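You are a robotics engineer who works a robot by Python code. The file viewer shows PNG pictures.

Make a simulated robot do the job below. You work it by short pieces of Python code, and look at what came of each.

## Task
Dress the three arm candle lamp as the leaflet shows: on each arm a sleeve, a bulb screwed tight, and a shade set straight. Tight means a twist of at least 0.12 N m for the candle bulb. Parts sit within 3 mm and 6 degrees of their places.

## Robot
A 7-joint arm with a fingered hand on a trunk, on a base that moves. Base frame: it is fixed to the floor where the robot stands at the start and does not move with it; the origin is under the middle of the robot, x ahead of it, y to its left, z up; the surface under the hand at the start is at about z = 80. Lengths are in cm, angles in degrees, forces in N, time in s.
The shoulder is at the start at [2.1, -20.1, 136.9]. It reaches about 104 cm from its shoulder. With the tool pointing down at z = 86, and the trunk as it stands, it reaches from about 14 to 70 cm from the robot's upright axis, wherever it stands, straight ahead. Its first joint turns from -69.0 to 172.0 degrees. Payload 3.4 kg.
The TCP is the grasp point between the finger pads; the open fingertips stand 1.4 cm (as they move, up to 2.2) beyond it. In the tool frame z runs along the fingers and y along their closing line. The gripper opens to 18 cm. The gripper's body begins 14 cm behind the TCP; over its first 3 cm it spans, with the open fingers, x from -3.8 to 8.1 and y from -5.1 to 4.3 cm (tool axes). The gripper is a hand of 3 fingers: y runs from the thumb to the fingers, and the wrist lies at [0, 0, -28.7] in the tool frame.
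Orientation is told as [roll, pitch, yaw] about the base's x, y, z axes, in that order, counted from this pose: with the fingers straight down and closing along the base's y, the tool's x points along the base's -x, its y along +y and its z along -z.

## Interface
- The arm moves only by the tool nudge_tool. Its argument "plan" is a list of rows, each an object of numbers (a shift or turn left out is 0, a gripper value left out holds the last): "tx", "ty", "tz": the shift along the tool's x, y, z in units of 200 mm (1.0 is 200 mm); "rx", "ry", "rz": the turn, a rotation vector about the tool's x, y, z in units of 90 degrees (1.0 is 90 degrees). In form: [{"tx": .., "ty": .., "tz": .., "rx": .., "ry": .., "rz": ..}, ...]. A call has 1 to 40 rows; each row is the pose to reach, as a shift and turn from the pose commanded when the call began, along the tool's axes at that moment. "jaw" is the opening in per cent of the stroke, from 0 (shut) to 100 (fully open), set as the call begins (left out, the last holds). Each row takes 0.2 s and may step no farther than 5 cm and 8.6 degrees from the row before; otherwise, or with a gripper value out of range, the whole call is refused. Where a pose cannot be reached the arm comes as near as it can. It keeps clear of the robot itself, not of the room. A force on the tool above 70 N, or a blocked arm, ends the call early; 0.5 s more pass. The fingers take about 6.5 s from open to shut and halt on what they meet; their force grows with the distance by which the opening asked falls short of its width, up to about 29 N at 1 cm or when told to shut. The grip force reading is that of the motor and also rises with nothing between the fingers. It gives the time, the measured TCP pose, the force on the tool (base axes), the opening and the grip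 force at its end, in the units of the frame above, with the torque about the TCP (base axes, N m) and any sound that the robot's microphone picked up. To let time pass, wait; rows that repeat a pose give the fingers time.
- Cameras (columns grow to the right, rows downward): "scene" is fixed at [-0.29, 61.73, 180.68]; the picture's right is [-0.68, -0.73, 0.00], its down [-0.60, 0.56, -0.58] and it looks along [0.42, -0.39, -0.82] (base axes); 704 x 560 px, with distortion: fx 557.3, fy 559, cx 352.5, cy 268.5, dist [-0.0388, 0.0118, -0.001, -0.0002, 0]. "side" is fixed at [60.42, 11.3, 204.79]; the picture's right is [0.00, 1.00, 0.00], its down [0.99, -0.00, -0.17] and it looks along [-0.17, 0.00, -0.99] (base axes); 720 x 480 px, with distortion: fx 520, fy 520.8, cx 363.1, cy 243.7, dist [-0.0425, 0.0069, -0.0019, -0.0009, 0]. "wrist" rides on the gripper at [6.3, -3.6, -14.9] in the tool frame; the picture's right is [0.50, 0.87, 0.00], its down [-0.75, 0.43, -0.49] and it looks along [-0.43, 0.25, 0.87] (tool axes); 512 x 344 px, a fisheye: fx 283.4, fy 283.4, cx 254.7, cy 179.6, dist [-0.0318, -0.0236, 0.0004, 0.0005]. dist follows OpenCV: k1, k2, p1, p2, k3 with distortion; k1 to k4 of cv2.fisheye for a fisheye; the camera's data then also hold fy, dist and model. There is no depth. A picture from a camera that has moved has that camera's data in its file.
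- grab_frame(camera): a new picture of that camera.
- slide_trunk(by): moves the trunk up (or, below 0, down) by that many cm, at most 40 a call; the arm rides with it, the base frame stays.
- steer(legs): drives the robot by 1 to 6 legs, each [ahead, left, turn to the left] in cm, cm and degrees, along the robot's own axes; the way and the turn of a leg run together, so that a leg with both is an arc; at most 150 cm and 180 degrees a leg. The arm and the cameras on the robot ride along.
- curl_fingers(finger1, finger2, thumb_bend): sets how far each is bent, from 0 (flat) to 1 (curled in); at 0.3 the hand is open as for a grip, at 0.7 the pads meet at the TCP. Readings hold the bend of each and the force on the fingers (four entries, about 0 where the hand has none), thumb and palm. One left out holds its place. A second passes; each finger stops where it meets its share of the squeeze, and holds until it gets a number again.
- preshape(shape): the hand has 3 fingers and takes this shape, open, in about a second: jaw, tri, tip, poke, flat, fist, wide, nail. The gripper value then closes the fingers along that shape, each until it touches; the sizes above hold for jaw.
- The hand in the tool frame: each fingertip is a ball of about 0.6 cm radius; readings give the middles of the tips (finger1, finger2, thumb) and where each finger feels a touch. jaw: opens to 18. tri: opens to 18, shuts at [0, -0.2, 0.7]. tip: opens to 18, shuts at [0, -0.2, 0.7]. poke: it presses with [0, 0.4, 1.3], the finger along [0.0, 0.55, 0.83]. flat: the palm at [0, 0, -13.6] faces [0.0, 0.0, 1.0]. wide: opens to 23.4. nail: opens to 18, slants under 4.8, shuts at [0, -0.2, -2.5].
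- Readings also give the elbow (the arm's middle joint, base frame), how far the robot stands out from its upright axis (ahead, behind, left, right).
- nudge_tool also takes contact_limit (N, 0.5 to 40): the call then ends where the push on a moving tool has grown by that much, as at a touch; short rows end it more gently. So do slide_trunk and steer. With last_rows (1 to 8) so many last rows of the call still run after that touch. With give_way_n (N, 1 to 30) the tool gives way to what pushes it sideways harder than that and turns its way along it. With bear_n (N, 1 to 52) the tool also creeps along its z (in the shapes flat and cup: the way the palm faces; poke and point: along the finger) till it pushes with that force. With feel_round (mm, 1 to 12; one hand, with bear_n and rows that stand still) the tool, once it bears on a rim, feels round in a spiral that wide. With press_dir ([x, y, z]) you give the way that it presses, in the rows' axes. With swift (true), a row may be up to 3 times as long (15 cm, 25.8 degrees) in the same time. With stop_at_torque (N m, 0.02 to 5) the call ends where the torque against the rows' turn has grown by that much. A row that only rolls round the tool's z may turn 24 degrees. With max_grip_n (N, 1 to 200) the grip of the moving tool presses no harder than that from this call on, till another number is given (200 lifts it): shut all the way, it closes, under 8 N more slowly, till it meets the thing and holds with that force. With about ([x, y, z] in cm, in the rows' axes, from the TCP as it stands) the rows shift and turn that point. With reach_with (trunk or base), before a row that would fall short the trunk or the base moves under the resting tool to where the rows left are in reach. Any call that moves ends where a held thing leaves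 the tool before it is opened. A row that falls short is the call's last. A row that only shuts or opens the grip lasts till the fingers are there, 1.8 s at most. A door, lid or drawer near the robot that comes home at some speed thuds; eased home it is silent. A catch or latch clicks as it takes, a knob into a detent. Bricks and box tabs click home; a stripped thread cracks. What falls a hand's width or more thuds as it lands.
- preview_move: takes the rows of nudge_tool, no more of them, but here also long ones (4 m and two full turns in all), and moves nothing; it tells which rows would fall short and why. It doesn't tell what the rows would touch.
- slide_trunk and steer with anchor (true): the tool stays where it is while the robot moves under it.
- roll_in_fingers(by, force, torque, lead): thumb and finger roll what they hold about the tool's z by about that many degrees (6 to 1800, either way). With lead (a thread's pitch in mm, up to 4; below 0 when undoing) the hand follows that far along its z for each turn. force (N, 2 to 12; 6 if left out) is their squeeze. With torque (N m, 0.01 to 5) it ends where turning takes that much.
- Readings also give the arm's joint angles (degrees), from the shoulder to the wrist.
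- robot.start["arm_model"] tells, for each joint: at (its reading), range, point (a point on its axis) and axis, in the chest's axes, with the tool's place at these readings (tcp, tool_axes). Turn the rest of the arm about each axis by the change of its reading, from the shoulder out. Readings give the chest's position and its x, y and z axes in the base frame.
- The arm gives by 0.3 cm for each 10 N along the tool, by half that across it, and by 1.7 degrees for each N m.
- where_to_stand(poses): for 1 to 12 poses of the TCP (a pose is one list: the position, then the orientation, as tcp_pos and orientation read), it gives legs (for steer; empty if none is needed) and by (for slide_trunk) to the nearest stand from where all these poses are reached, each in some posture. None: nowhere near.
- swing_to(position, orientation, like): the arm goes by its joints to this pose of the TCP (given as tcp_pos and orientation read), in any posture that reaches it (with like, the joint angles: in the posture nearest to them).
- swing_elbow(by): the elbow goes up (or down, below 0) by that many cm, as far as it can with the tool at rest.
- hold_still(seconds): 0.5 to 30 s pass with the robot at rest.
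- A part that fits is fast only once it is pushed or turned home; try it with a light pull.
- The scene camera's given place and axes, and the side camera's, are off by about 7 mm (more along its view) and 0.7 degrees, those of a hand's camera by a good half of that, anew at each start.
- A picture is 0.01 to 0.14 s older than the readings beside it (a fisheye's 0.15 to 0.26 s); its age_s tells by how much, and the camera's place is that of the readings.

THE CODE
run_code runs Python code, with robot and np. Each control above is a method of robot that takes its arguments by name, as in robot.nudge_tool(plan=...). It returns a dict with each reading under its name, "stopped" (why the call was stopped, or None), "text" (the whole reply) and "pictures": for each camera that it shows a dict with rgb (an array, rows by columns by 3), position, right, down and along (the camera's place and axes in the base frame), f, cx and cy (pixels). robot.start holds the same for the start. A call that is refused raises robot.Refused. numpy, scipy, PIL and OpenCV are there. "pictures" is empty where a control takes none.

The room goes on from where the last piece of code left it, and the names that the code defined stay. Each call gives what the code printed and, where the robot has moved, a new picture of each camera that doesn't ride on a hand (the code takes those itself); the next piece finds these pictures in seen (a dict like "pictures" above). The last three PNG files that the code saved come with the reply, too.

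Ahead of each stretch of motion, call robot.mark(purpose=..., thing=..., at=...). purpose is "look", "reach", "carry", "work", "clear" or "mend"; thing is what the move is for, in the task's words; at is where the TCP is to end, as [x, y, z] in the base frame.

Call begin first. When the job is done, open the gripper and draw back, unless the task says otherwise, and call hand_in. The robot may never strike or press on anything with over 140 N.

Request:
begin()

```text
The code runs in /workdir/runs/start0.
clock: 0.0
tcp_pos: [33.6, -37.1, 113.13]
orientation: [0.0, 0.1, 0.0]
wrist_force: [0.3, 0.7, -0.3]
moment: [0.01, 0.02, -0.03]
finger_gap: 17.99
grasp_force: 0.0
shape: jaw
bend: [0.3, 0.3, 0.3]
finger forces: [0.0, 0.0, 0.0, 0.0, 0.0, 0.1]
fingertips: [[8.35, 4.75, 0.74], [-8.36, 4.8, 0.77], [0.02, -9.55, 0.71]]
joint angles: [2.1, 105.1, -2.9, 122.3, -77.8, 81.4, 120.7]
elbow: [4.73, -57.23, 146.88]
trunk travel left (down, up): [-47.4, 6.8]
robot x, y, heading: [0.27, 0.09, 0.3]
stands out: [42.8, 25.7, 23.9, 66.2]
chest position: [0.23, -0.78, 136.76]
chest axes: [[1.0, 0.0, -0.0038], [0.0, 1.0, 0.0058], [0.0038, -0.0058, 1.0]]
at 0 s; pictures: scene, side
```

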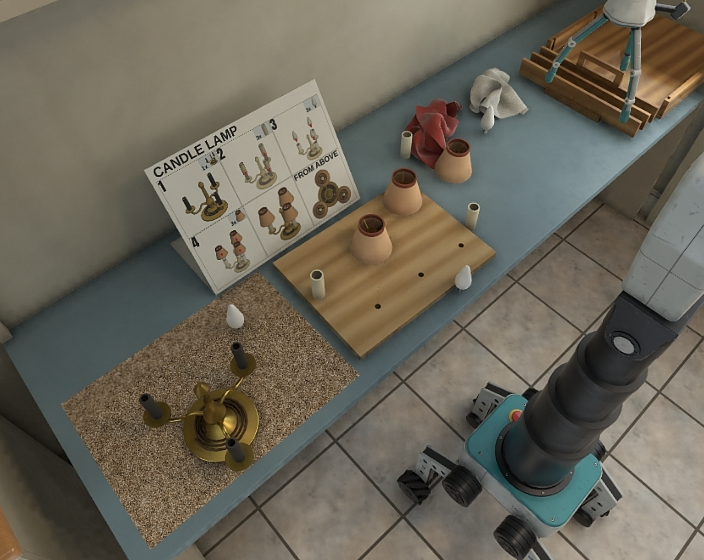

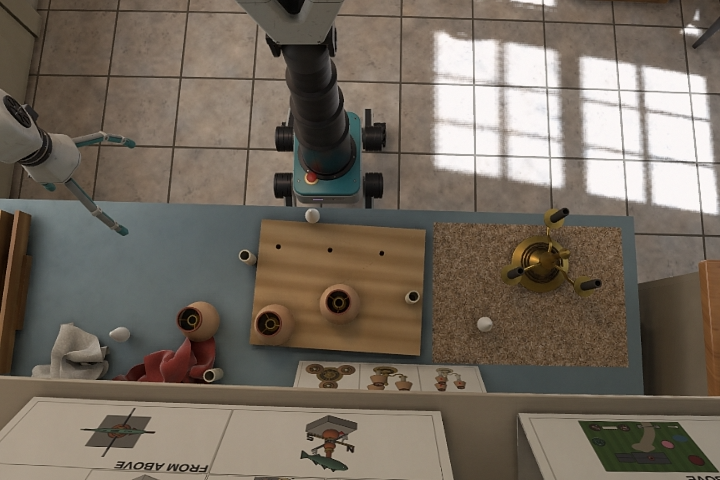

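```python
import cv2, json
from PIL import Image
s=robot.start
print({k:(v if k not in('pictures','text') else None) for k,v in s.items()})
for k,p in s['pictures'].items():
    print(k,{a:b for a,b in p.items() if a!='rgb'})
def crop(img,x0,y0,x1,y1,sc,name):
    c=img[y0:y1,x0:x1]
    c=cv2.resize(c,None,fx=sc,fy=sc,interpolation=cv2.INTER_CUBIC)
    Image.fromarray(np.clip(c,0,255).astype(np.uint8)).save(name)
def avg(cam,n=8):
    ims=[]
    for i in range(n):
        r=robot.grab_frame(camera=cam)
        p=r['pictures'][cam]
        ims.append(p['rgb'].astype(np.float32))
    p=dict(p); p['rgb']=np.mean(ims,0)
    return p
S0=avg('scene');D0=avg('side');W0=avg('wrist',2)
print({a:b for a,b in W0.items() if a!='rgb'})
crop(S0['rgb'],135,70,375,305,5,'leaf.png')
crop(S0['rgb'],120,290,290,490,5,'lamp.png')
crop(W0['rgb'],0,0,512,344,2,'w.png')
```

```text
{'stopped': None, 'text': None, 'clock': 0.0, 'tcp_pos': [33.6, -37.1, 113.13], 'orientation': [0.0, 0.1, 0.0], 'wrist_force': [0.3, 0.7, -0.3], 'moment': [0.01, 0.02, -0.03], 'finger_gap': 17.99, 'grasp_force': 0.0, 'shape': 'jaw', 'bend': [0.3, 0.3, 0.3], 'finger forces': [0.0, 0.0, 0.0, 0.0, 0.0, 0.1], 'fingertips': [[8.35, 4.75, 0.74], [-8.36, 4.8, 0.77], [0.02, -9.55, 0.71]], 'joint angles': [2.1, 105.1, -2.9, 122.3, -77.8, 81.4, 120.7], 'elbow': [4.73, -57.23, 146.88], 'trunk travel left (down, up)': [-47.4, 6.8], 'robot x, y, heading': [0.27, 0.09, 0.3], 'stands out': [42.8, 25.7, 23.9, 66.2], 'chest position': [0.23, -0.78, 136.76], 'chest axes': [[1.0, 0.0, -0.0038], [0.0, 1.0, 0.0058], [0.0038, -0.0058, 1.0]], 'pictures': None, 'arm_model': {'at': [2.09, 105.06, -2.85, 122.29, -77.83, 81.45, 120.69], 'range': [[-66.0, 170.0], [-23.0, 147.0], [-147.0, 147.0], [2.0, 144.0], [-164.0, 164.0], [-115.0, 115.0],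 [-172.0, 172.0]], 'point': [[1.82, -11.81, 0.13], [1.82, -19.3, 0.17], [1.7, -30.43, 3.23], [4.65, -56.44, 10.35], [16.0, -53.36, 9.34], [33.15, -35.48, 5.64], [33.18, -35.53, 0.14]], 'axis': [[0.0, -1.0, 0.0058], [-0.9993, -0.0002, -0.0379], [-0.0099, -0.9641, 0.2653], [0.0132, 0.2652, 0.9641], [0.8505, 0.504, -0.1503], [-0.5112, 0.8594, -0.0106], [0.004, -0.01, -0.9999]], 'slides': [False, False, False, False, False, False, False], 'tcp': [33.27, -35.76, -23.08], 'tool_axes': [[-1.0, -0.001, -0.004], [-0.001, 0.9999, -0.01], [0.004, -0.01, -0.9999]]}}
scene {'position': array([ -0.29,  61.73, 180.68]), 'right': array([-0.6815, -0.7318,  0.    ]), 'down': array([-0.597 ,  0.556 , -0.5783]), 'along': array([ 0.4232, -0.3941, -0.8158]), 'f': 557.3, 'cx': 352.5, 'cy': 268.5, 'fy': 559.0, 'dist': array([-0.0388,  0.0118, -0.001 , -0.0002,  0.    ]), 'model': 'radial', 'age_s': 0.077}
wrist {'position': array([ 27.11, -40.74, 128.01]), 'right': array([-0.5013,  0.8653,  0.0018]), 'down': array([0.7546, 0.4361, 0.4902]), 'along': array([ 0.4234,  0.2471, -0.8716]), 'f': 283.4, 'cx': 254.7, 'cy': 179.6, 'fy': 283.4, 'dist': array([-0.0318, -0.0236,  0.0004,  0.0005]), 'model': 'fisheye', 'age_s': 0.193}
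side {'position': array([ 60.42,  11.3 , 204.79]), 'right': array([0.0036, 1.    , 0.    ]), 'down': array([ 0.9851, -0.0036, -0.1722]), 'along': array([-1.722e-01,  6.000e-04, -9.851e-01]), 'f': 520.0, 'cx': 363.1, 'cy': 243.7, 'fy': 520.8, 'dist': array([-0.0425,  0.0069, -0.0019, -0.0009,  0.    ]), 'model': 'radial', 'age_s': 0.097}
{'position': array([ 27.11, -40.74, 128.01]), 'right': array([-0.5013,  0.8653,  0.0018]), 'down': array([0.7546, 0.4361, 0.4902]), 'along': array([ 0.4234,  0.2471, -0.8716]), 'f': 283.4, 'cx': 254.7, 'cy': 179.6, 'fy': 283.4, 'dist': array([-0.0318, -0.0236,  0.0004,  0.0005]), 'model': 'fisheye', 'age_s': 0.193}
at 0 s; pictures: leaf.png, lamp.png, w.png
```

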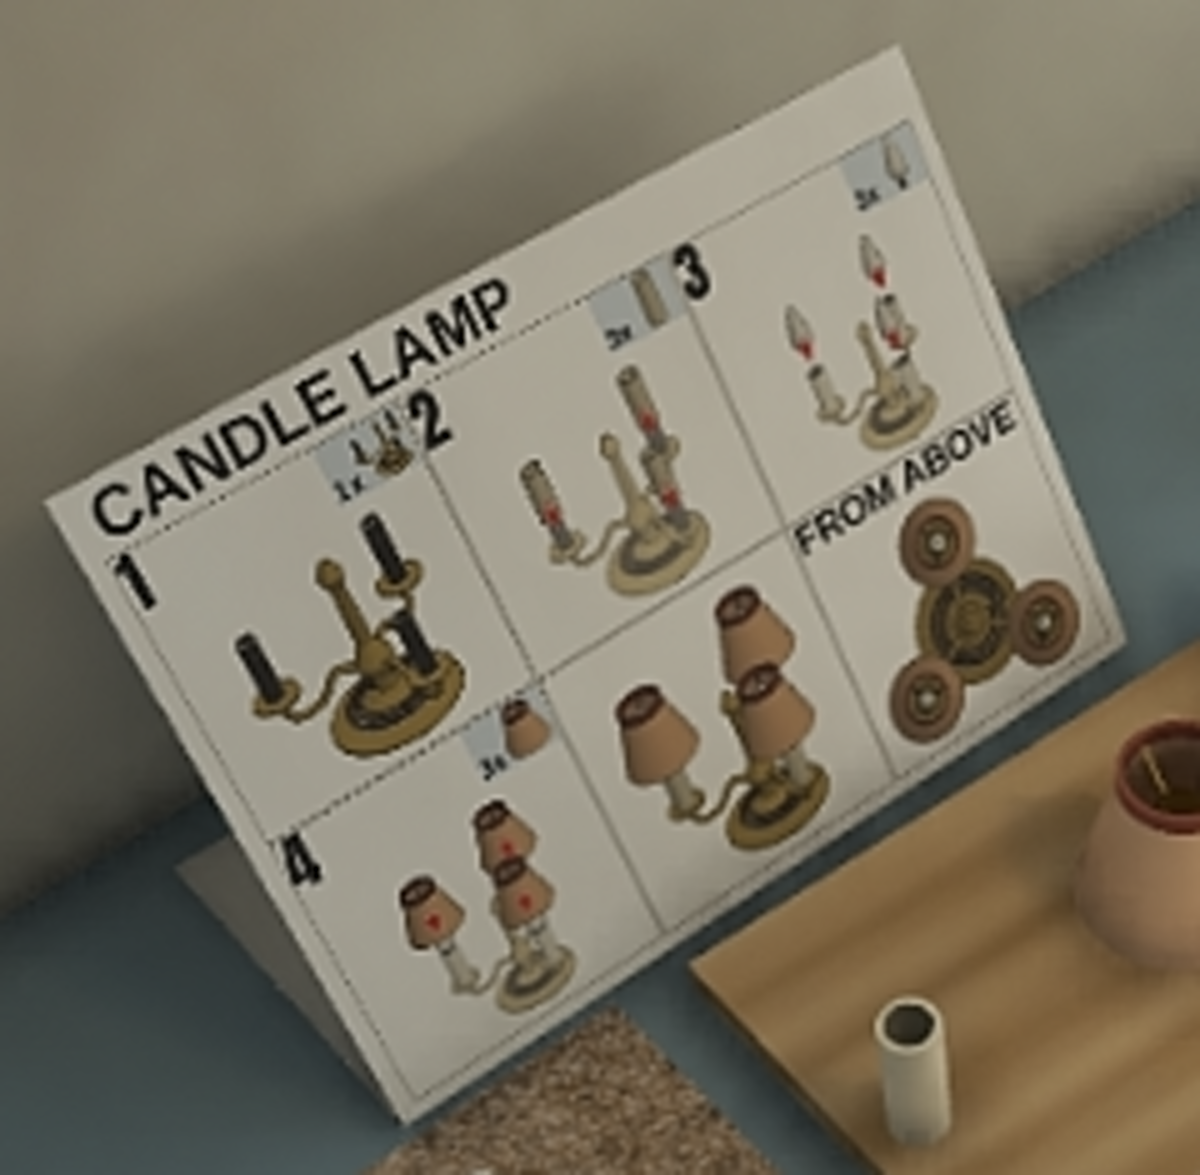

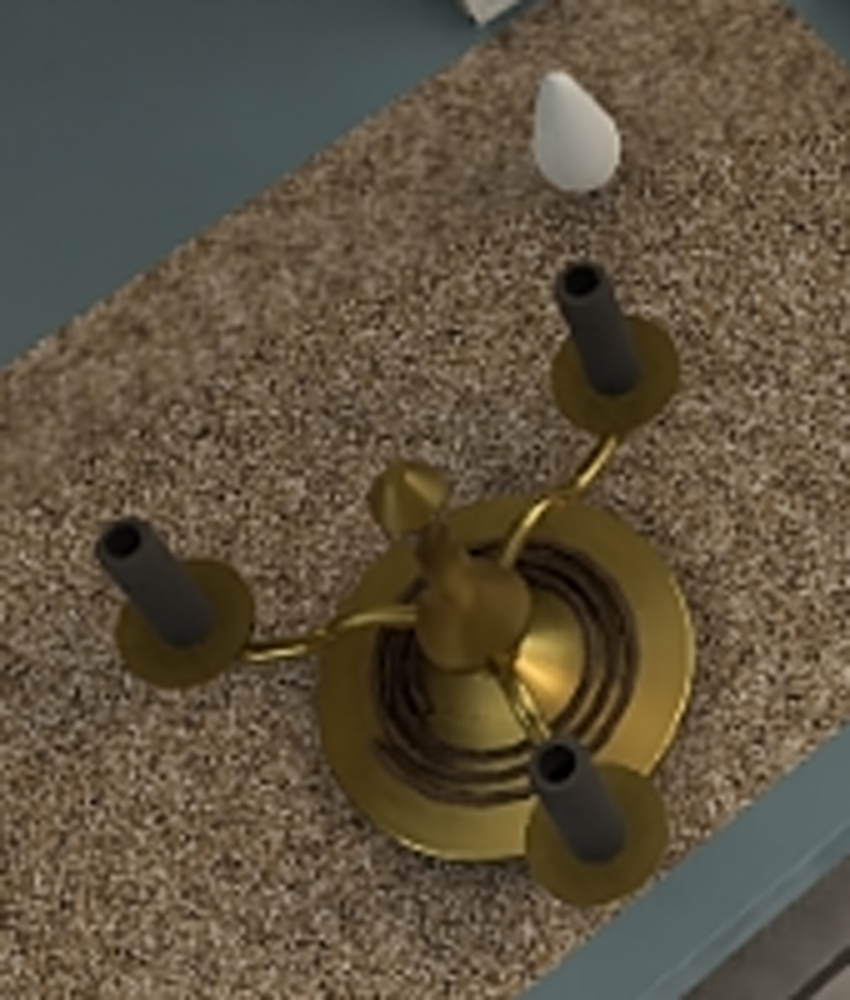

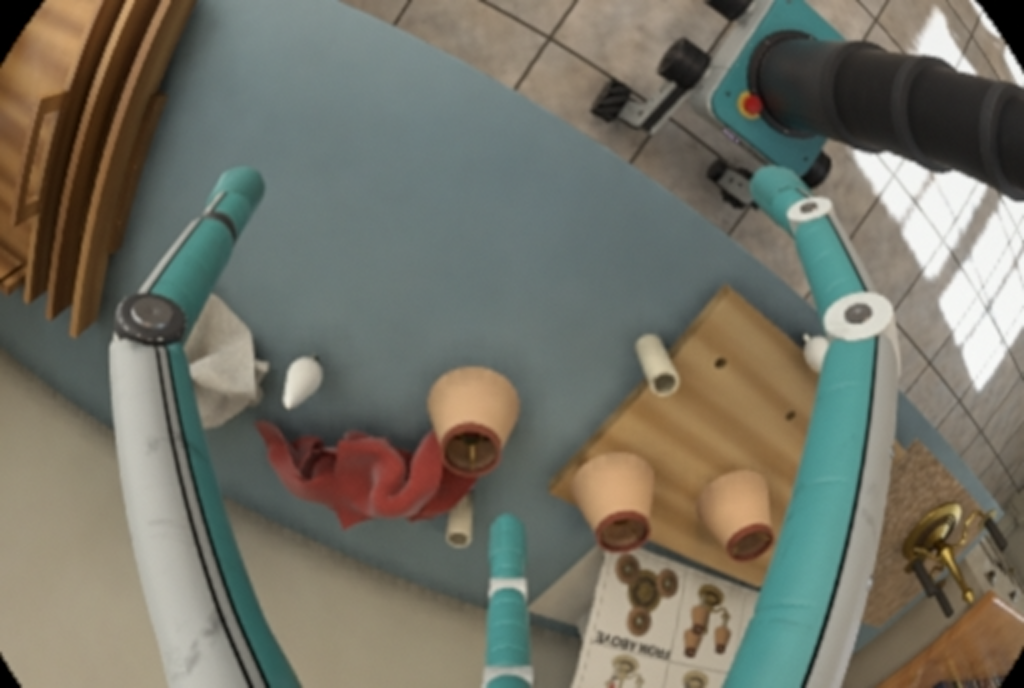

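```python
S0=avg('scene',16);D0=avg('side',16);W0=avg('wrist',8)
crop(S0['rgb']*1.3,380,60,540,230,6,'a.png')
crop(S0['rgb']*1.3,290,160,500,330,6,'b.png')
crop(D0['rgb']*1.4,90,190,380,400,5,'c.png')
print(robot.grab_frame(camera='side')['text'])
```

```text
taken
at 0 s; pictures: a.png, b.png, c.png
```

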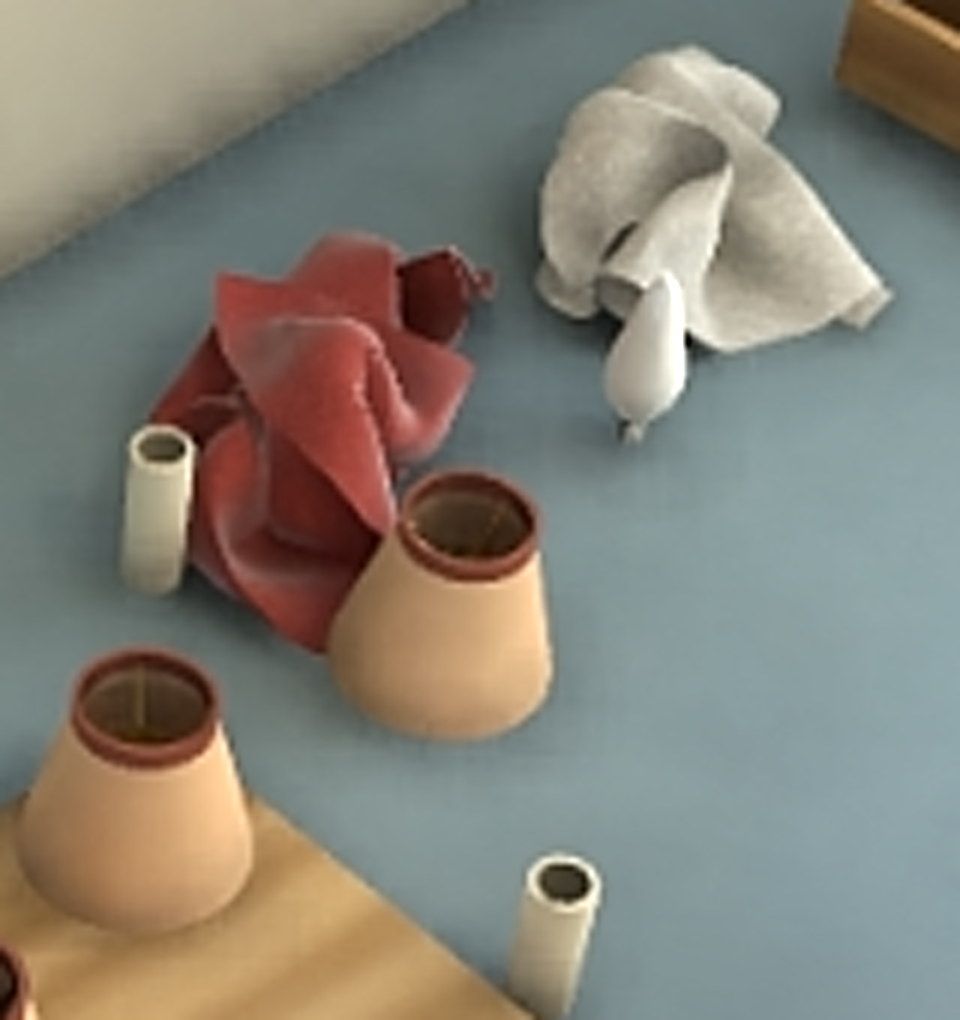

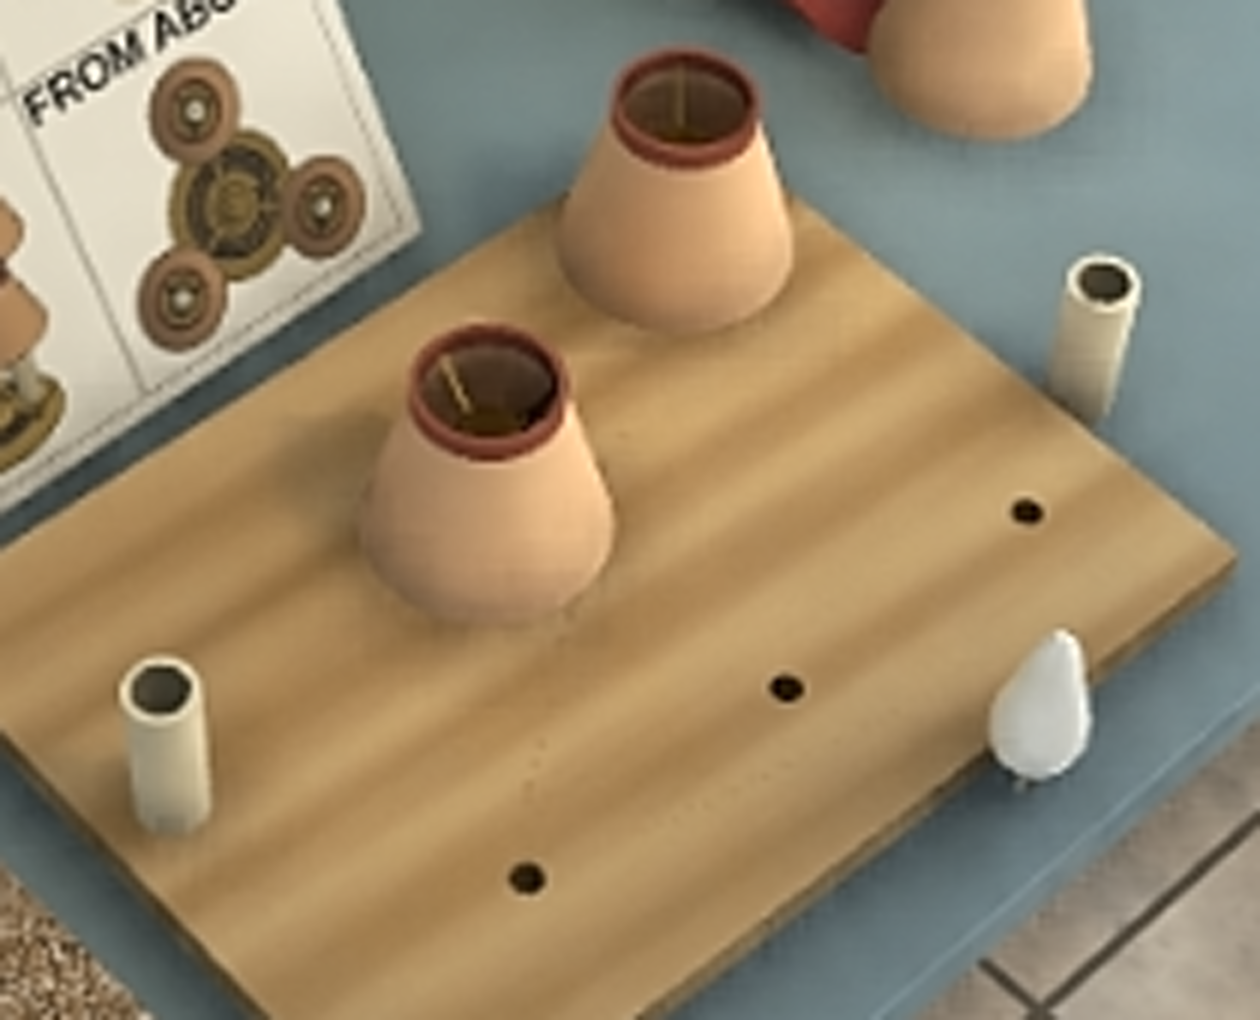

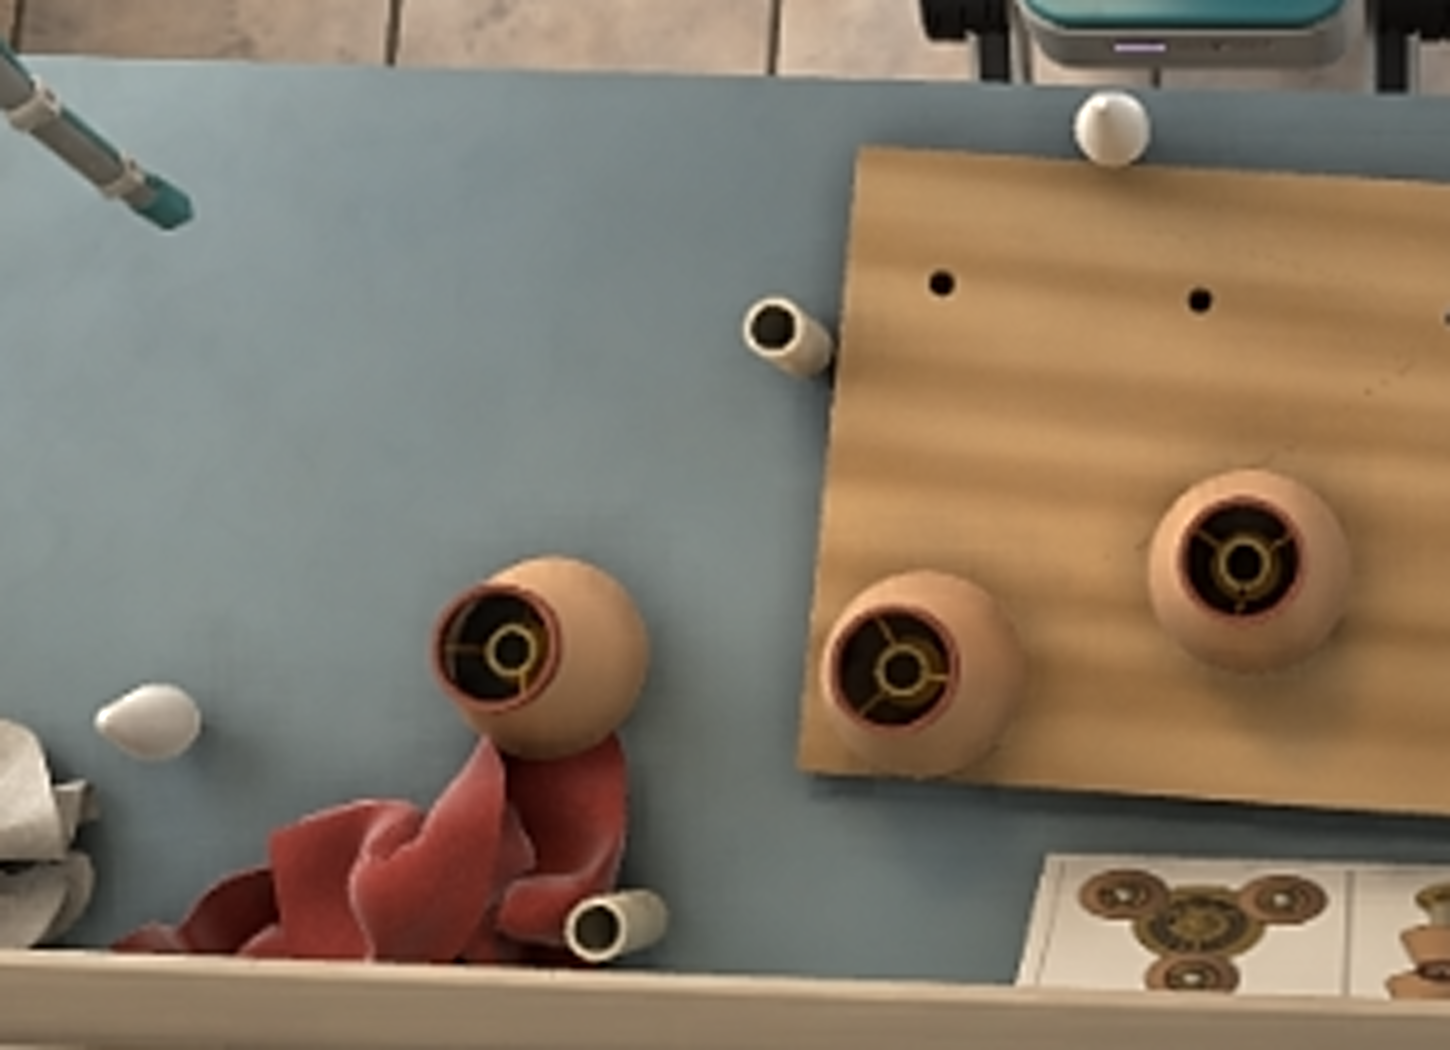

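```python
crop(D0['rgb']*1.6,390,190,640,380,6,'a.png')
crop(W0['rgb']*1.1,100,130,420,300,5,'b.png')
crop(D0['rgb']*1.4,0,100,170,260,6,'c.png')
```

```text
at 0 s; pictures: a.png, b.png, c.png
```

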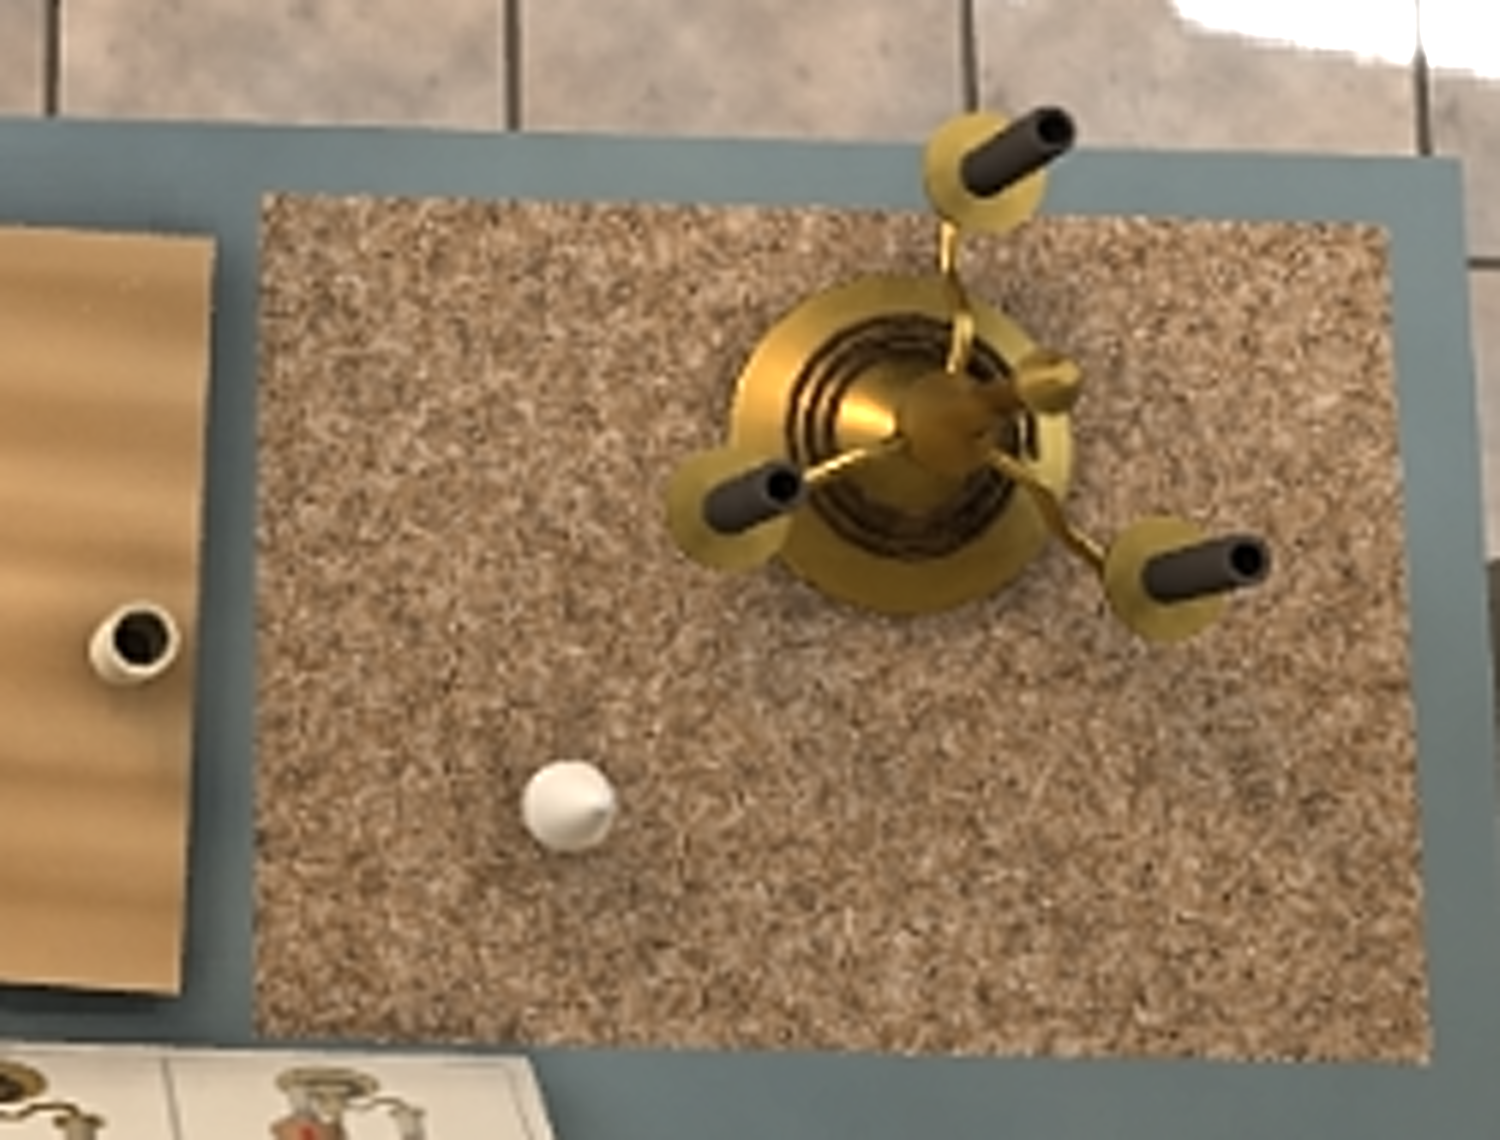

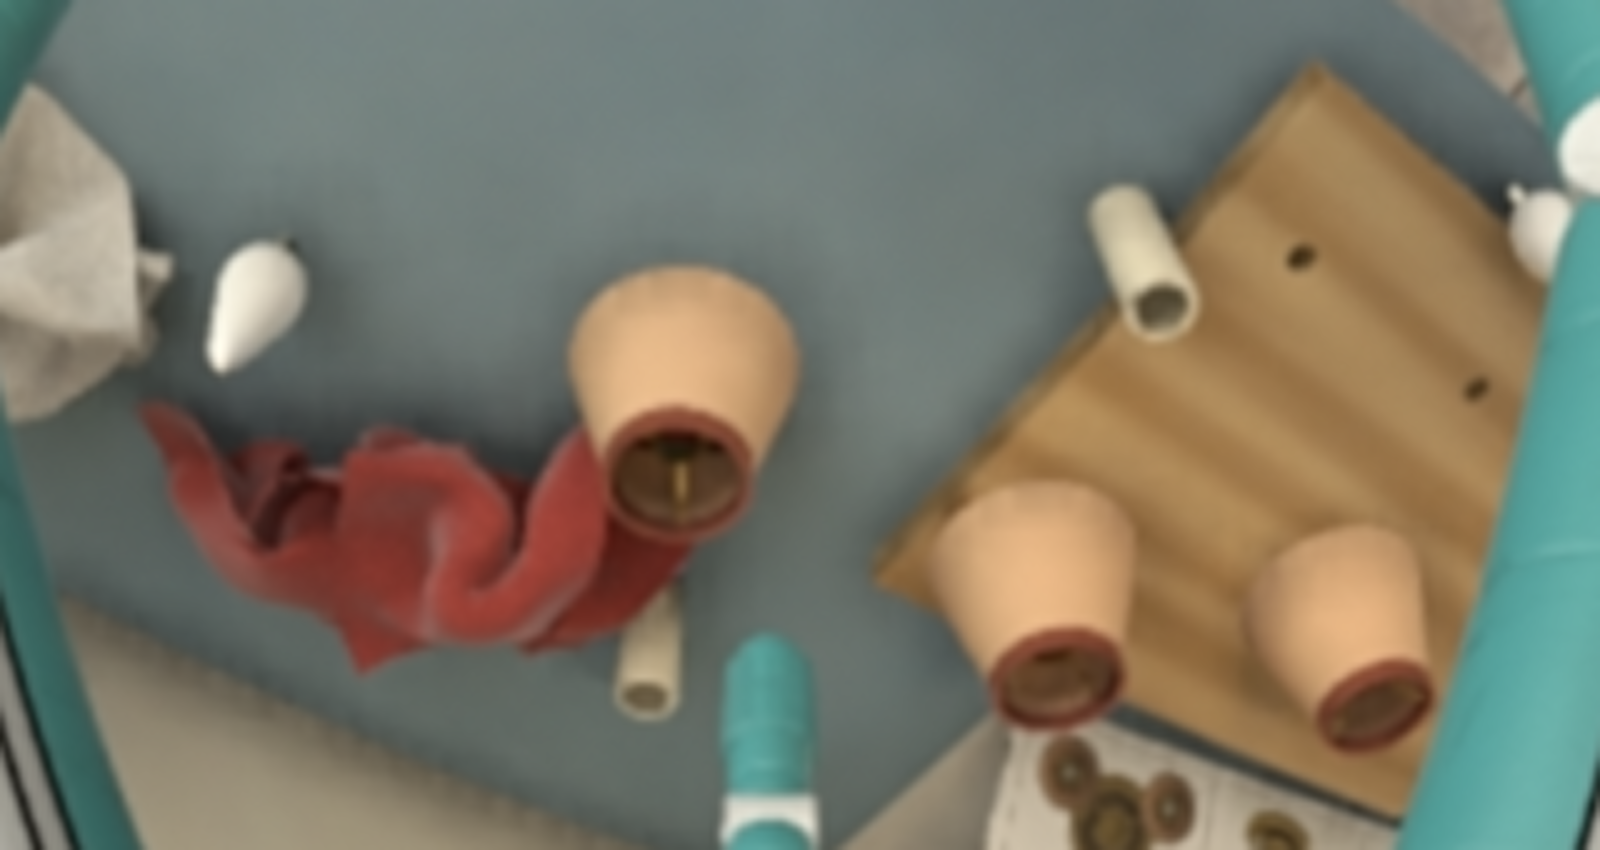

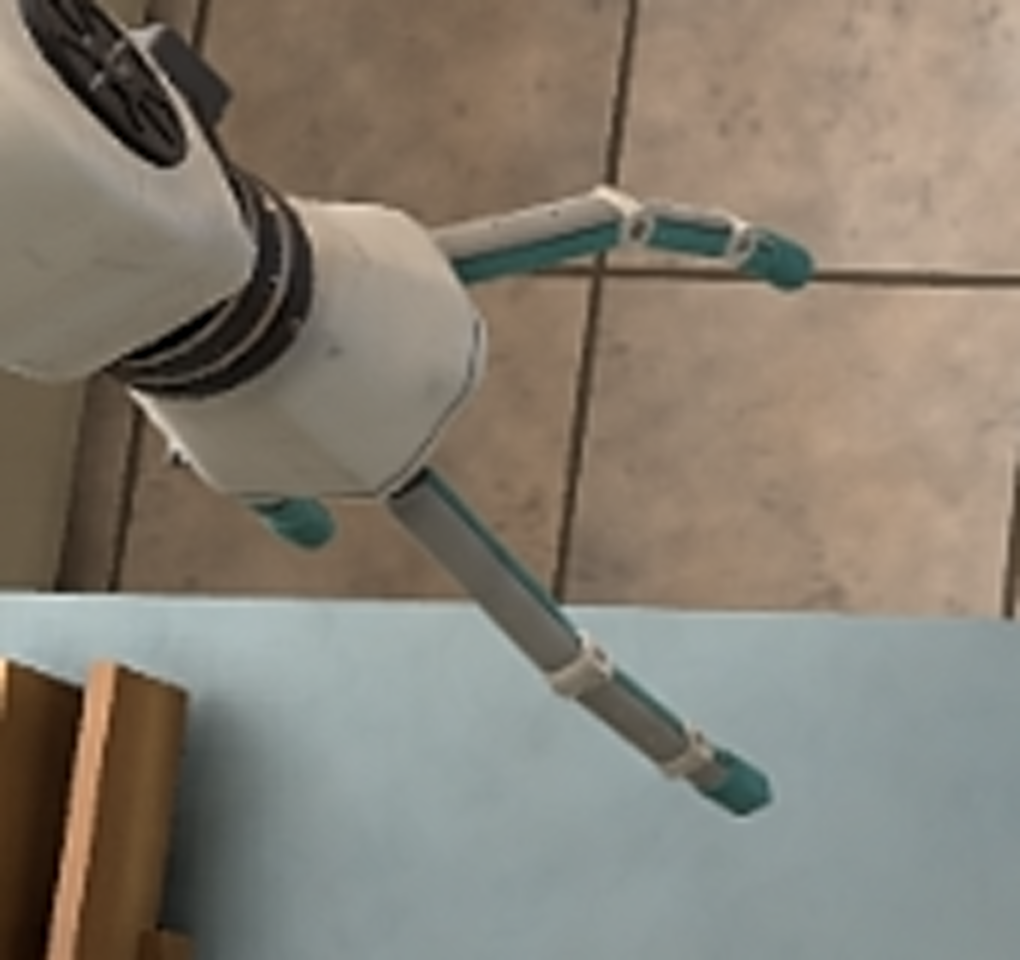

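```python
from scipy.spatial.transform import Rotation as Rot
from scipy.optimize import least_squares
np.set_printoptions(precision=2,suppress=True,linewidth=160)
def camR(p):
    M=np.array([p['right'],p['down'],p['along']],float)
    u,_,vt=np.linalg.svd(M); return u@vt
def proj(p,X):
    X=np.atleast_2d(X).astype(float)
    c=(X-np.array(p['position']))@camR(p).T
    d=p['dist']
    if p['model']=='fisheye':
        r=np.hypot(c[:,0],c[:,1])+1e-12; th=np.arctan2(r,c[:,2])
        td=th*(1+d[0]*th**2+d[1]*th**4+d[2]*th**6+d[3]*th**8)
        x=c[:,0]/r*td;y=c[:,1]/r*td
    else:
        a=c[:,0]/c[:,2];b=c[:,1]/c[:,2];r2=a*a+b*b
        k=1+d[0]*r2+d[1]*r2**2+d[4]*r2**3
        x=a*k+2*d[2]*a*b+d[3]*(r2+2*a*a);y=b*k+d[2]*(r2+2*b*b)+2*d[3]*a*b
    return np.c_[p['f']*x+p['cx'],p['fy']*y+p['cy']]
def ray(p,uv):
    K=np.array([[p['f'],0,p['cx']],[0,p['fy'],p['cy']],[0,0,1]])
    pt=np.array(uv,float).reshape(1,1,2)
    if p['model']=='fisheye': n=cv2.fisheye.undistortPoints(pt,K,np.array(p['dist'],float)).ravel()
    else: n=cv2.undistortPoints(pt,K,np.array(p['dist'],float)).ravel()
    v=camR(p).T@np.array([n[0],n[1],1.]); return v/np.linalg.norm(v)
def atz(p,uv,z):
    v=ray(p,uv);o=np.array(p['position']);return o+v*(z-o[2])/v[2]
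def tri(obs):
    A=np.zeros((3,3));b=np.zeros(3)
    for p,uv in obs:
        v=ray(p,uv);M=np.eye(3)-np.outer(v,v);A+=M;b+=M@np.array(p['position'])
    X=np.linalg.solve(A,b)
    r=least_squares(lambda X:np.concatenate([proj(p,X)[0]-uv for p,uv in obs]),X)
    return r.x,r.fun
def adj(p,d):
    q=dict(p);R=camR(p)
    q['position']=np.array(p['position'])+R.T@d[:3]
    R2=Rot.from_rotvec(np.radians(d[3:6])).as_matrix()@R
    q['right'],q['down'],q['along']=R2
    return q
def U(x0,y0,sc): return lambda X,Y:np.array([x0+(X+.5)/sc-.5,y0+(Y+.5)/sc-.5])
sl=U(120,290,5);sa=U(380,60,6);sb=U(290,160,6);sf=U(135,70,5)
dc=U(90,190,5);da=U(390,190,6);dh=U(0,100,6);wb=U(100,130,5)
F={
'sockA':dict(s=sl(581,279),d=da(783,484)),
'sockB':dict(s=sl(121,539),d=da(1246,558)),
'sockC':dict(s=sl(557,765),d=da(1052,129)),
'sl1':dict(s=sb(161,689),d=da(141,637)),
'sl2':dict(s=sb(1104,283),d=dc(772,327),w=wb(1161,304)),
'sl3':dict(s=sa(162,447),d=dc(597,930),w=wb(645,695)),
'sh1':dict(s=sb(489,388),d=dc(1241,558),w=wb(1376,707)),
'sh2':dict(s=sb(686,104),d=dc(893,667),w=wb(1057,681)),
'sh3':dict(s=sa(470,521),d=dc(495,649),w=wb(680,479)),
'h1':dict(s=sb(1027,511),d=dc(942,283),w=wb(1300,257)),
'h2':dict(s=sb(787,688),d=dc(1199,300),w=wb(1476,388)),
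'bc1':dict(s=sb(1239,553),d=dc(860,146),w=wb(1320,66)),
'bc2':dict(s=sf(690,963),d=da(179,994)),
'bc3':dict(d=dc(798,770),w=wb(876,580)),
'b1tip':dict(s=sl(555,79),d=da(602,808)),
'b2tip':dict(s=sb(1062,638),d=dc(1102,103)),
'b3tip':dict(s=sa(668,279),d=dc(104,719),w=wb(221,365)),
'fin':dict(s=sl(408,497),d=da(1049,381)),
'mat1':dict(s=sf(614,1008),d=da(254,1034)),
}
C={'s':S0,'d':D0,'w':W0}
for k,o in F.items():
    X,r=tri([(C[c],uv) for c,uv in o.items()]);print(k,X,r)
crop(S0['rgb']*1.3,530,0,704,140,6,'a.png')
```

```text
sockA [46.98 45.61 93.03] [0.7  0.01 0.71 0.48]
sockB [49.77 62.67 92.63] [0.88 0.05 0.98 0.57]
sockC [33.7  56.46 92.68] [0.29 0.   0.33 0.22]
sl1 [51.99 22.82 87.23] [ 1.03 -0.04  0.89  0.7 ]
sl2 [ 42.45 -15.89  86.16] [ 1.24 -0.41  1.15  0.9  -0.04 -0.15]
sl3 [ 69.64 -22.72  85.93] [ 2.   -0.56  2.04  0.87 -0.6  -0.07]
sh1 [53.28  5.96 88.31] [ 1.41 -0.33  1.25  1.01  0.06 -0.23]
sh2 [58.09 -9.38 88.47] [ 1.86 -0.37  1.56  1.12 -0.12 -0.1 ]
sh3 [ 57.14 -27.49  87.21] [ 1.64 -0.49  2.03  0.52 -0.78  0.06]
h1 [39.53 -9.01 81.04] [ 0.52 -0.53  0.69  0.79  0.29 -0.51]
h2 [40.28  3.45 80.83] [ 0.45 -0.62  0.91  0.46  0.08 -0.57]
bc1 [ 32.76 -13.42  80.75] [ 0.63  0.13 -0.05  1.11  0.51 -0.09]
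bc2 [65.43 24.74 79.7 ] [ 0.79 -0.01  0.67  0.49]
bc3 [ 62.34 -15.24  81.29] [ 0.57 -0.56 -0.75  0.25]
b1tip [58.36 40.   86.63] [0.35 0.   0.33 0.22]
b2tip [32.26 -0.72 87.97] [ 0.68 -0.08  0.55  0.55]
b3tip [ 60.49 -44.47  88.32] [ 2.38 -0.79  2.41  1.34 -0.66 -0.14]
fin [43.49 54.92 94.69] [0.45 0.01 0.49 0.32]
mat1 [67.15 28.   77.57] [ 1.06 -0.    0.91  0.65]
at 0 s; pictures: a.png
```

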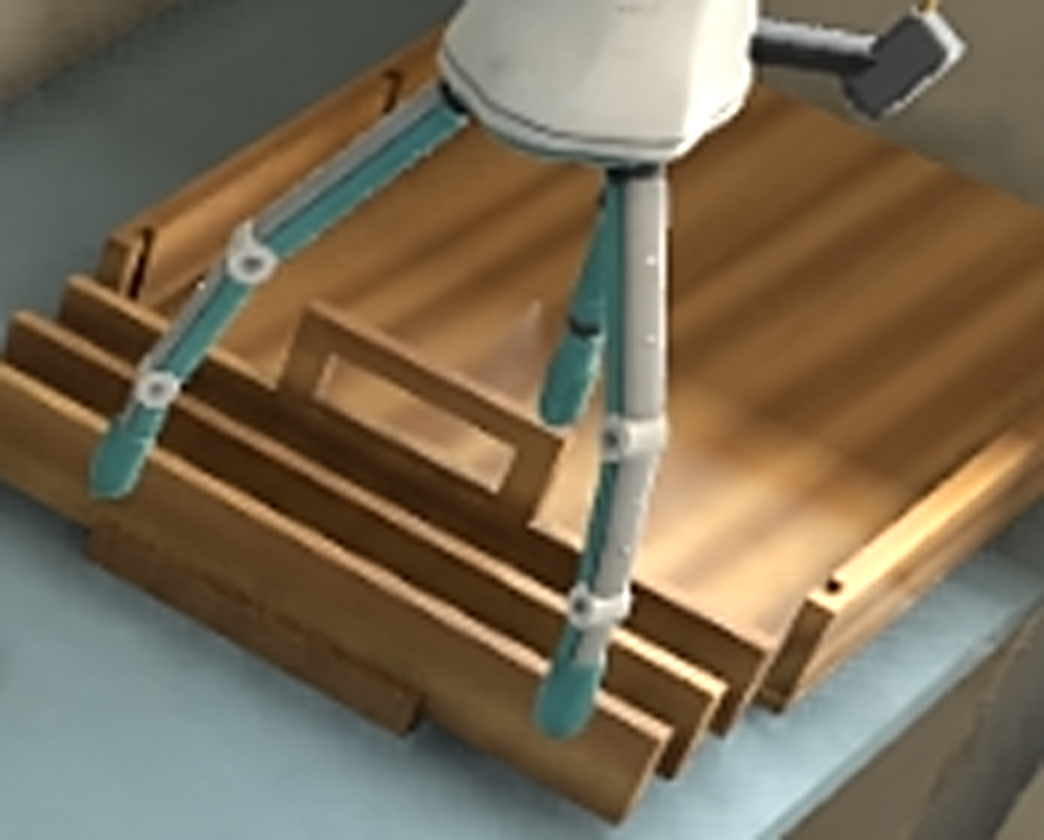

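```python
R0=np.diag([-1.,1,-1])
def Rof(o): return Rot.from_euler('xyz',o,degrees=True).as_matrix()@R0
def oof(R): return Rot.from_matrix(R@R0).as_euler('xyz',degrees=True)
tips0=np.array(s['tcp_pos'])+np.array(s['fingertips'])@Rof(s['orientation']).T
sh=U(530,0,6);ww=U(0,0,2)
KN=[('s',tips0[0],sh(563,716)),('s',tips0[1],sh(113,477)),('s',tips0[2],sh(560,404)),
    ('d',tips0[0],dh(790,266)),('d',tips0[1],dh(747,791)),('d',tips0[2],dh(310,525)),
    ('w',tips0[0],ww(771,188)),('w',tips0[1],ww(507,530)),('w',tips0[2],ww(243,188))]
for c,X,uv in KN: print(c,proj(C[c],X)[0]-uv)
names=list(F)
X0=np.array([tri([(C[c],uv) for c,uv in F[k].items()])[0] for k in names])
def res(x,v=False):
    cs={c:adj(C[c],x[6*i:6*i+6]) for i,c in enumerate('sdw')}
    X=dict(zip(names,x[18:].reshape(-1,3)))
    r=[]
    for k in names:
        for c,uv in F[k].items(): r+=list((proj(cs[c],X[k])[0]-uv)/(0.5 if ('tip' in k or 'bc' in k or 'mat' in k or k=='fin') else 0.2))
    for c,P,uv in KN: r+=list((proj(cs[c],P)[0]-uv)/(1.5 if c=='w' else 0.6))
    for g in (['sockA','sockB','sockC'],['h1','h2','bc1','bc2','bc3'],['sl2','sl3'],['sh1','sh2'],['b2tip','b3tip']):
        z=np.array([X[k][2] for k in g]);r+=list((z-z.mean())/0.05)
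    r.append(((X['sl1'][2]-X['sl2'][2])-(X['sh1'][2]-X['sh3'][2]))/0.05)
    L=np.array([np.linalg.norm(X[a]-X[b]) for a,b in(('sockA','sockB'),('sockB','sockC'),('sockC','sockA'))]);r+=list((L-L.mean())/0.03)
    r+=list(x[:12]/np.tile([.4,.4,.7,.45,.45,.45],2));r+=list(x[12:18]/np.array([.22,.22,.4,.25,.25,.25]))
    if v: return cs,X
    return np.array(r)
o=least_squares(res,np.r_[np.zeros(18),X0.ravel()])
print(o.cost,o.x[:18].reshape(3,6))
cs,X=res(o.x,True)
for k in names: print(k,X[k],np.concatenate([proj(cs[c],X[k])[0]-uv for c,uv in F[k].items()]))
for c,P,uv in KN: print(c,proj(cs[c],P)[0]-uv)
```

```text
s [ 2.81 -0.43]
s [ 3.86 -0.95]
s [4.03 0.6 ]
d [-0.91  0.64]
d [-0.18  0.49]
d [0.18 0.73]
w [ 5.1 -3.8]
w [-0.64  4.16]
w [-5.48 -2.61]
35.30866415164784 [[ 0.26  0.15  0.8  -0.42 -0.17 -0.52]
 [-0.3   0.49  0.24 -0.36 -0.12  0.25]
 [-0.09  0.01 -0.89  0.08 -0.15 -0.05]]
sockA [46.69 44.94 94.37] [-0.03  0.14 -0.12  0.06]
sockB [49.4  61.63 94.33] [0.07 0.   0.11 0.08]
sockC [33.6  55.64 94.3 ] [-0.03 -0.12  0.03 -0.15]
sl1 [51.66 22.45 88.43] [ 0.07  0.24 -0.1   0.21]
sl2 [ 42.2  -15.94  86.87] [ 0.14 -0.06  0.12 -0.05 -0.05  0.1 ]
sl3 [ 69.19 -22.74  86.82] [ 0.02 -0.02 -0.1   0.01  0.1   0.07]
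sh1 [52.92  5.76 89.35] [ 0.27 -0.08  0.13  0.16  0.14  0.13]
sh2 [57.74 -9.48 89.34] [ 0.27 -0.    0.07  0.28  0.13 -0.02]
sh3 [ 56.86 -27.54  87.84] [-0.29  0.03  0.25 -0.29 -0.35 -0.1 ]
h1 [39.28 -9.09 81.81] [-0.24  0.07 -0.17  0.07  0.08 -0.2 ]
h2 [40.03  3.3  81.79] [-0.1  -0.07  0.1  -0.15 -0.15 -0.1 ]
bc1 [ 32.52 -13.46  81.73] [ 0.41 -0.04 -0.94 -0.01  0.77  0.88]
bc2 [64.73 24.38 81.76] [-0.41 -0.45 -0.08 -0.54]
bc3 [ 62.18 -15.09  81.77] [ 0.16 -0.21 -0.24  0.13]
b1tip [57.86 39.36 88.27] [-0.63 -0.   -0.59 -0.4 ]
b2tip [32.12 -0.8  88.85] [-0.   -0.16  0.1  -0.11]
b3tip [ 60.2  -44.5   88.86] [ 0.08 -0.31  0.07  0.31  0.26 -0.33]
fin [43.23 54.09 96.17] [-0.2  -0.   -0.22 -0.14]
mat1 [66.47 27.55 79.5 ] [-0.08  0.   -0.07 -0.05]
s [-0.28 -0.34]
s [ 0.03 -0.19]
s [0.25 0.78]
d [-0.48  0.03]
d [-0.36 -0.05]
d [ 0.01 -0.22]
w [-0.38 -0.25]
w [-0.11  0.49]
w [1.02 0.74]
at 0 s; pictures: none, as the robot has not moved
```

```python
CAL={c:o.x[6*i:6*i+6].copy() for i,c in enumerate('sdw')}
Sc,Dc,Wc=cs['s'],cs['d'],cs['w']
print('back edge',atz(Sc,(14,338),80.3),atz(Sc,(450,62),80.3))
print('front edge',atz(Dc,(100,201),80.3),atz(Dc,(633,216),80.3))
for z in (120,130,140,150,160): print('shelf',z,atz(Dc,(10,377),z),atz(Dc,(600,394),z),atz(Sc,(0,22),z),atz(Sc,(60,0),z))
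print('leaflet', tri([(Sc,sf(1126,641)),(Dc,dc(1046,855))]), [atz(Sc,sf(898,45),z) for z in (95,100,105)],[atz(Sc,sf(45,498),z) for z in (95,100,105)])
print('cloth tip',tri([(Sc,sa(388,535)),(Dc,dc(487,735))]))
print('cloth top',tri([(Sc,sa(370,340)),(Dc,dc(375,862)),(Wc,wb(480,470))]))
last=s
def pose(r=None):
    r=r or last
    return np.array(r['tcp_pos'],float),Rof(r['orientation'])
def row(p0,Ra,p,R):
    t=Ra.T@(np.array(p)-p0)/20; rv=Rot.from_matrix(Ra.T@R).as_rotvec(degrees=True)/90
    return dict(tx=float(t[0]),ty=float(t[1]),tz=float(t[2]),rx=float(rv[0]),ry=float(rv[1]),rz=float(rv[2]))
p0,Ra=pose()
for yaw in (-60,-30,0,30,60):
    print(yaw,robot.preview_move(plan=[row(p0,Ra,[69.2,-22.7,97],Rof([0,0,yaw])),row(p0,Ra,[69.2,-22.7,85.5],Rof([0,0,yaw]))])['text'])
print(robot.where_to_stand(poses=[[49.4,61.6,104,0,0,0],[49.4,61.6,93,0,0,0],[33.6,55.6,104,0,0,0],[42.2,-16,86,0,0,0]])['text'])
print(robot.where_to_stand(poses=[[49.4,61.6,104,0,0,60],[49.4,61.6,93,0,0,60],[33.6,55.6,104,0,0,60],[42.2,-16,86,0,0,0],[56.9,-27.5,88,0,0,0]])['text'])
```

```text
back edge [87.16 74.52 80.3 ] [ 87.29 -61.88  80.3 ]
front edge [ 27.71 -53.98  80.3 ] [31.4  78.42 80.3 ]
shelf 120 [ 67.42 -45.45 120.  ] [ 69.85  48.97 120.  ] [123.74  41.17 120.  ] [122.94  28.63 120.  ]
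shelf 130 [ 66.64 -38.77 130.  ] [ 68.79  44.48 130.  ] [103.06  44.53 130.  ] [102.39  34.08 130.  ]
shelf 140 [ 65.86 -32.09 140.  ] [ 67.72  39.98 140.  ] [ 82.38  47.89 140.  ] [ 81.85  39.54 140.  ]
shelf 150 [ 65.09 -25.4  150.  ] [ 66.66  35.49 150.  ] [ 61.7   51.25 150.  ] [ 61.3   44.99 150.  ]
shelf 160 [ 64.31 -18.72 160.  ] [ 65.59  30.99 160.  ] [ 41.02  54.61 160.  ] [ 40.76  50.44 160.  ]
leaflet (array([66.14, -3.68, 80.21]), array([ 0.07, -0.01,  0.05,  0.04])) [array([ 93.21, -13.76,  95.  ]), array([ 87.71,  -9.34, 100.  ]), array([ 82.21,  -4.92, 105.  ])] [array([94.8 , 34.05, 95.  ]), array([ 89.21,  35.65, 100.  ]), array([ 83.61,  37.26, 105.  ])]
cloth tip (array([ 60.96, -28.84,  83.68]), array([ 1.77, -0.25,  1.16,  1.16]))
cloth top (array([ 65.98, -33.78,  84.5 ]), array([ 2.98, 11.15, -0.42, -1.97, -6.31,  8.78]))
-60 would fall short: row 1, 2 (row 1: joint 1, 2 at its end (1 is at the shoulder); short by 9.4 cm and 14.0 degrees; another posture of the arm reaches the last pose; with reach_with the robot looks for a place from which the rows are in reach)
fingertips at the last pose, as now bent (base frame): [[69.2, -12.8, 84.9], [77.5, -27.2, 84.9], [60.9, -27.2, 84.9]]
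-30 would fall short: row 1, 2 (row 1: joint 1, 2 at its end (1 is at the shoulder); short by 9.4 cm and 6.0 degrees; another posture of the arm reaches the last pose; with reach_with the robot looks for a place from which the rows are in reach)
fingertips at the last pose, as now bent (base frame): [[64.4, -14.1, 84.9], [78.8, -22.4, 84.9], [64.4, -30.7, 84.9]]
0 would fall short: row 1, 2 (row 1: joint 1, 2 at its end (1 is at the shoulder); short by 9.4 cm and 0.0 degrees; another posture of the arm reaches the last pose; with reach_with the robot looks for a place from which the rows are in reach)
fingertips at the last pose, as now bent (base frame): [[60.9, -17.6, 84.9], [77.5, -17.6, 84.9], [69.2, -32.0, 84.9]]
30 would fall short: row 1, 2 (row 1: joint 1, 2 at its end (1 is at the shoulder); short by 9.4 cm and 6.0 degrees; another posture of the arm reaches the last pose; with reach_with the robot looks for a place from which the rows are in reach)
fingertips at the last pose, as now bent (base frame): [[59.6, -22.4, 84.9], [74.0, -14.1, 84.9], [74.0, -30.7, 84.9]]
60 would fall short: row 1, 2 (row 1: joint 1, 2 at its end (1 is at the shoulder); short by 9.4 cm and 14.0 degrees; another posture of the arm reaches the last pose; with reach_with the robot looks for a place from which the rows are in reach)
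fingertips at the last pose, as now bent (base frame): [[60.9, -27.2, 84.9], [69.2, -12.8, 84.9], [77.5, -27.2, 84.9]]
legs: [[15.0, 37.5, 0.0]]
by: 0.0
legs: [[15.0, 30.0, 0.0]]
by: -10.0
at 0 s; pictures: scene, side
```

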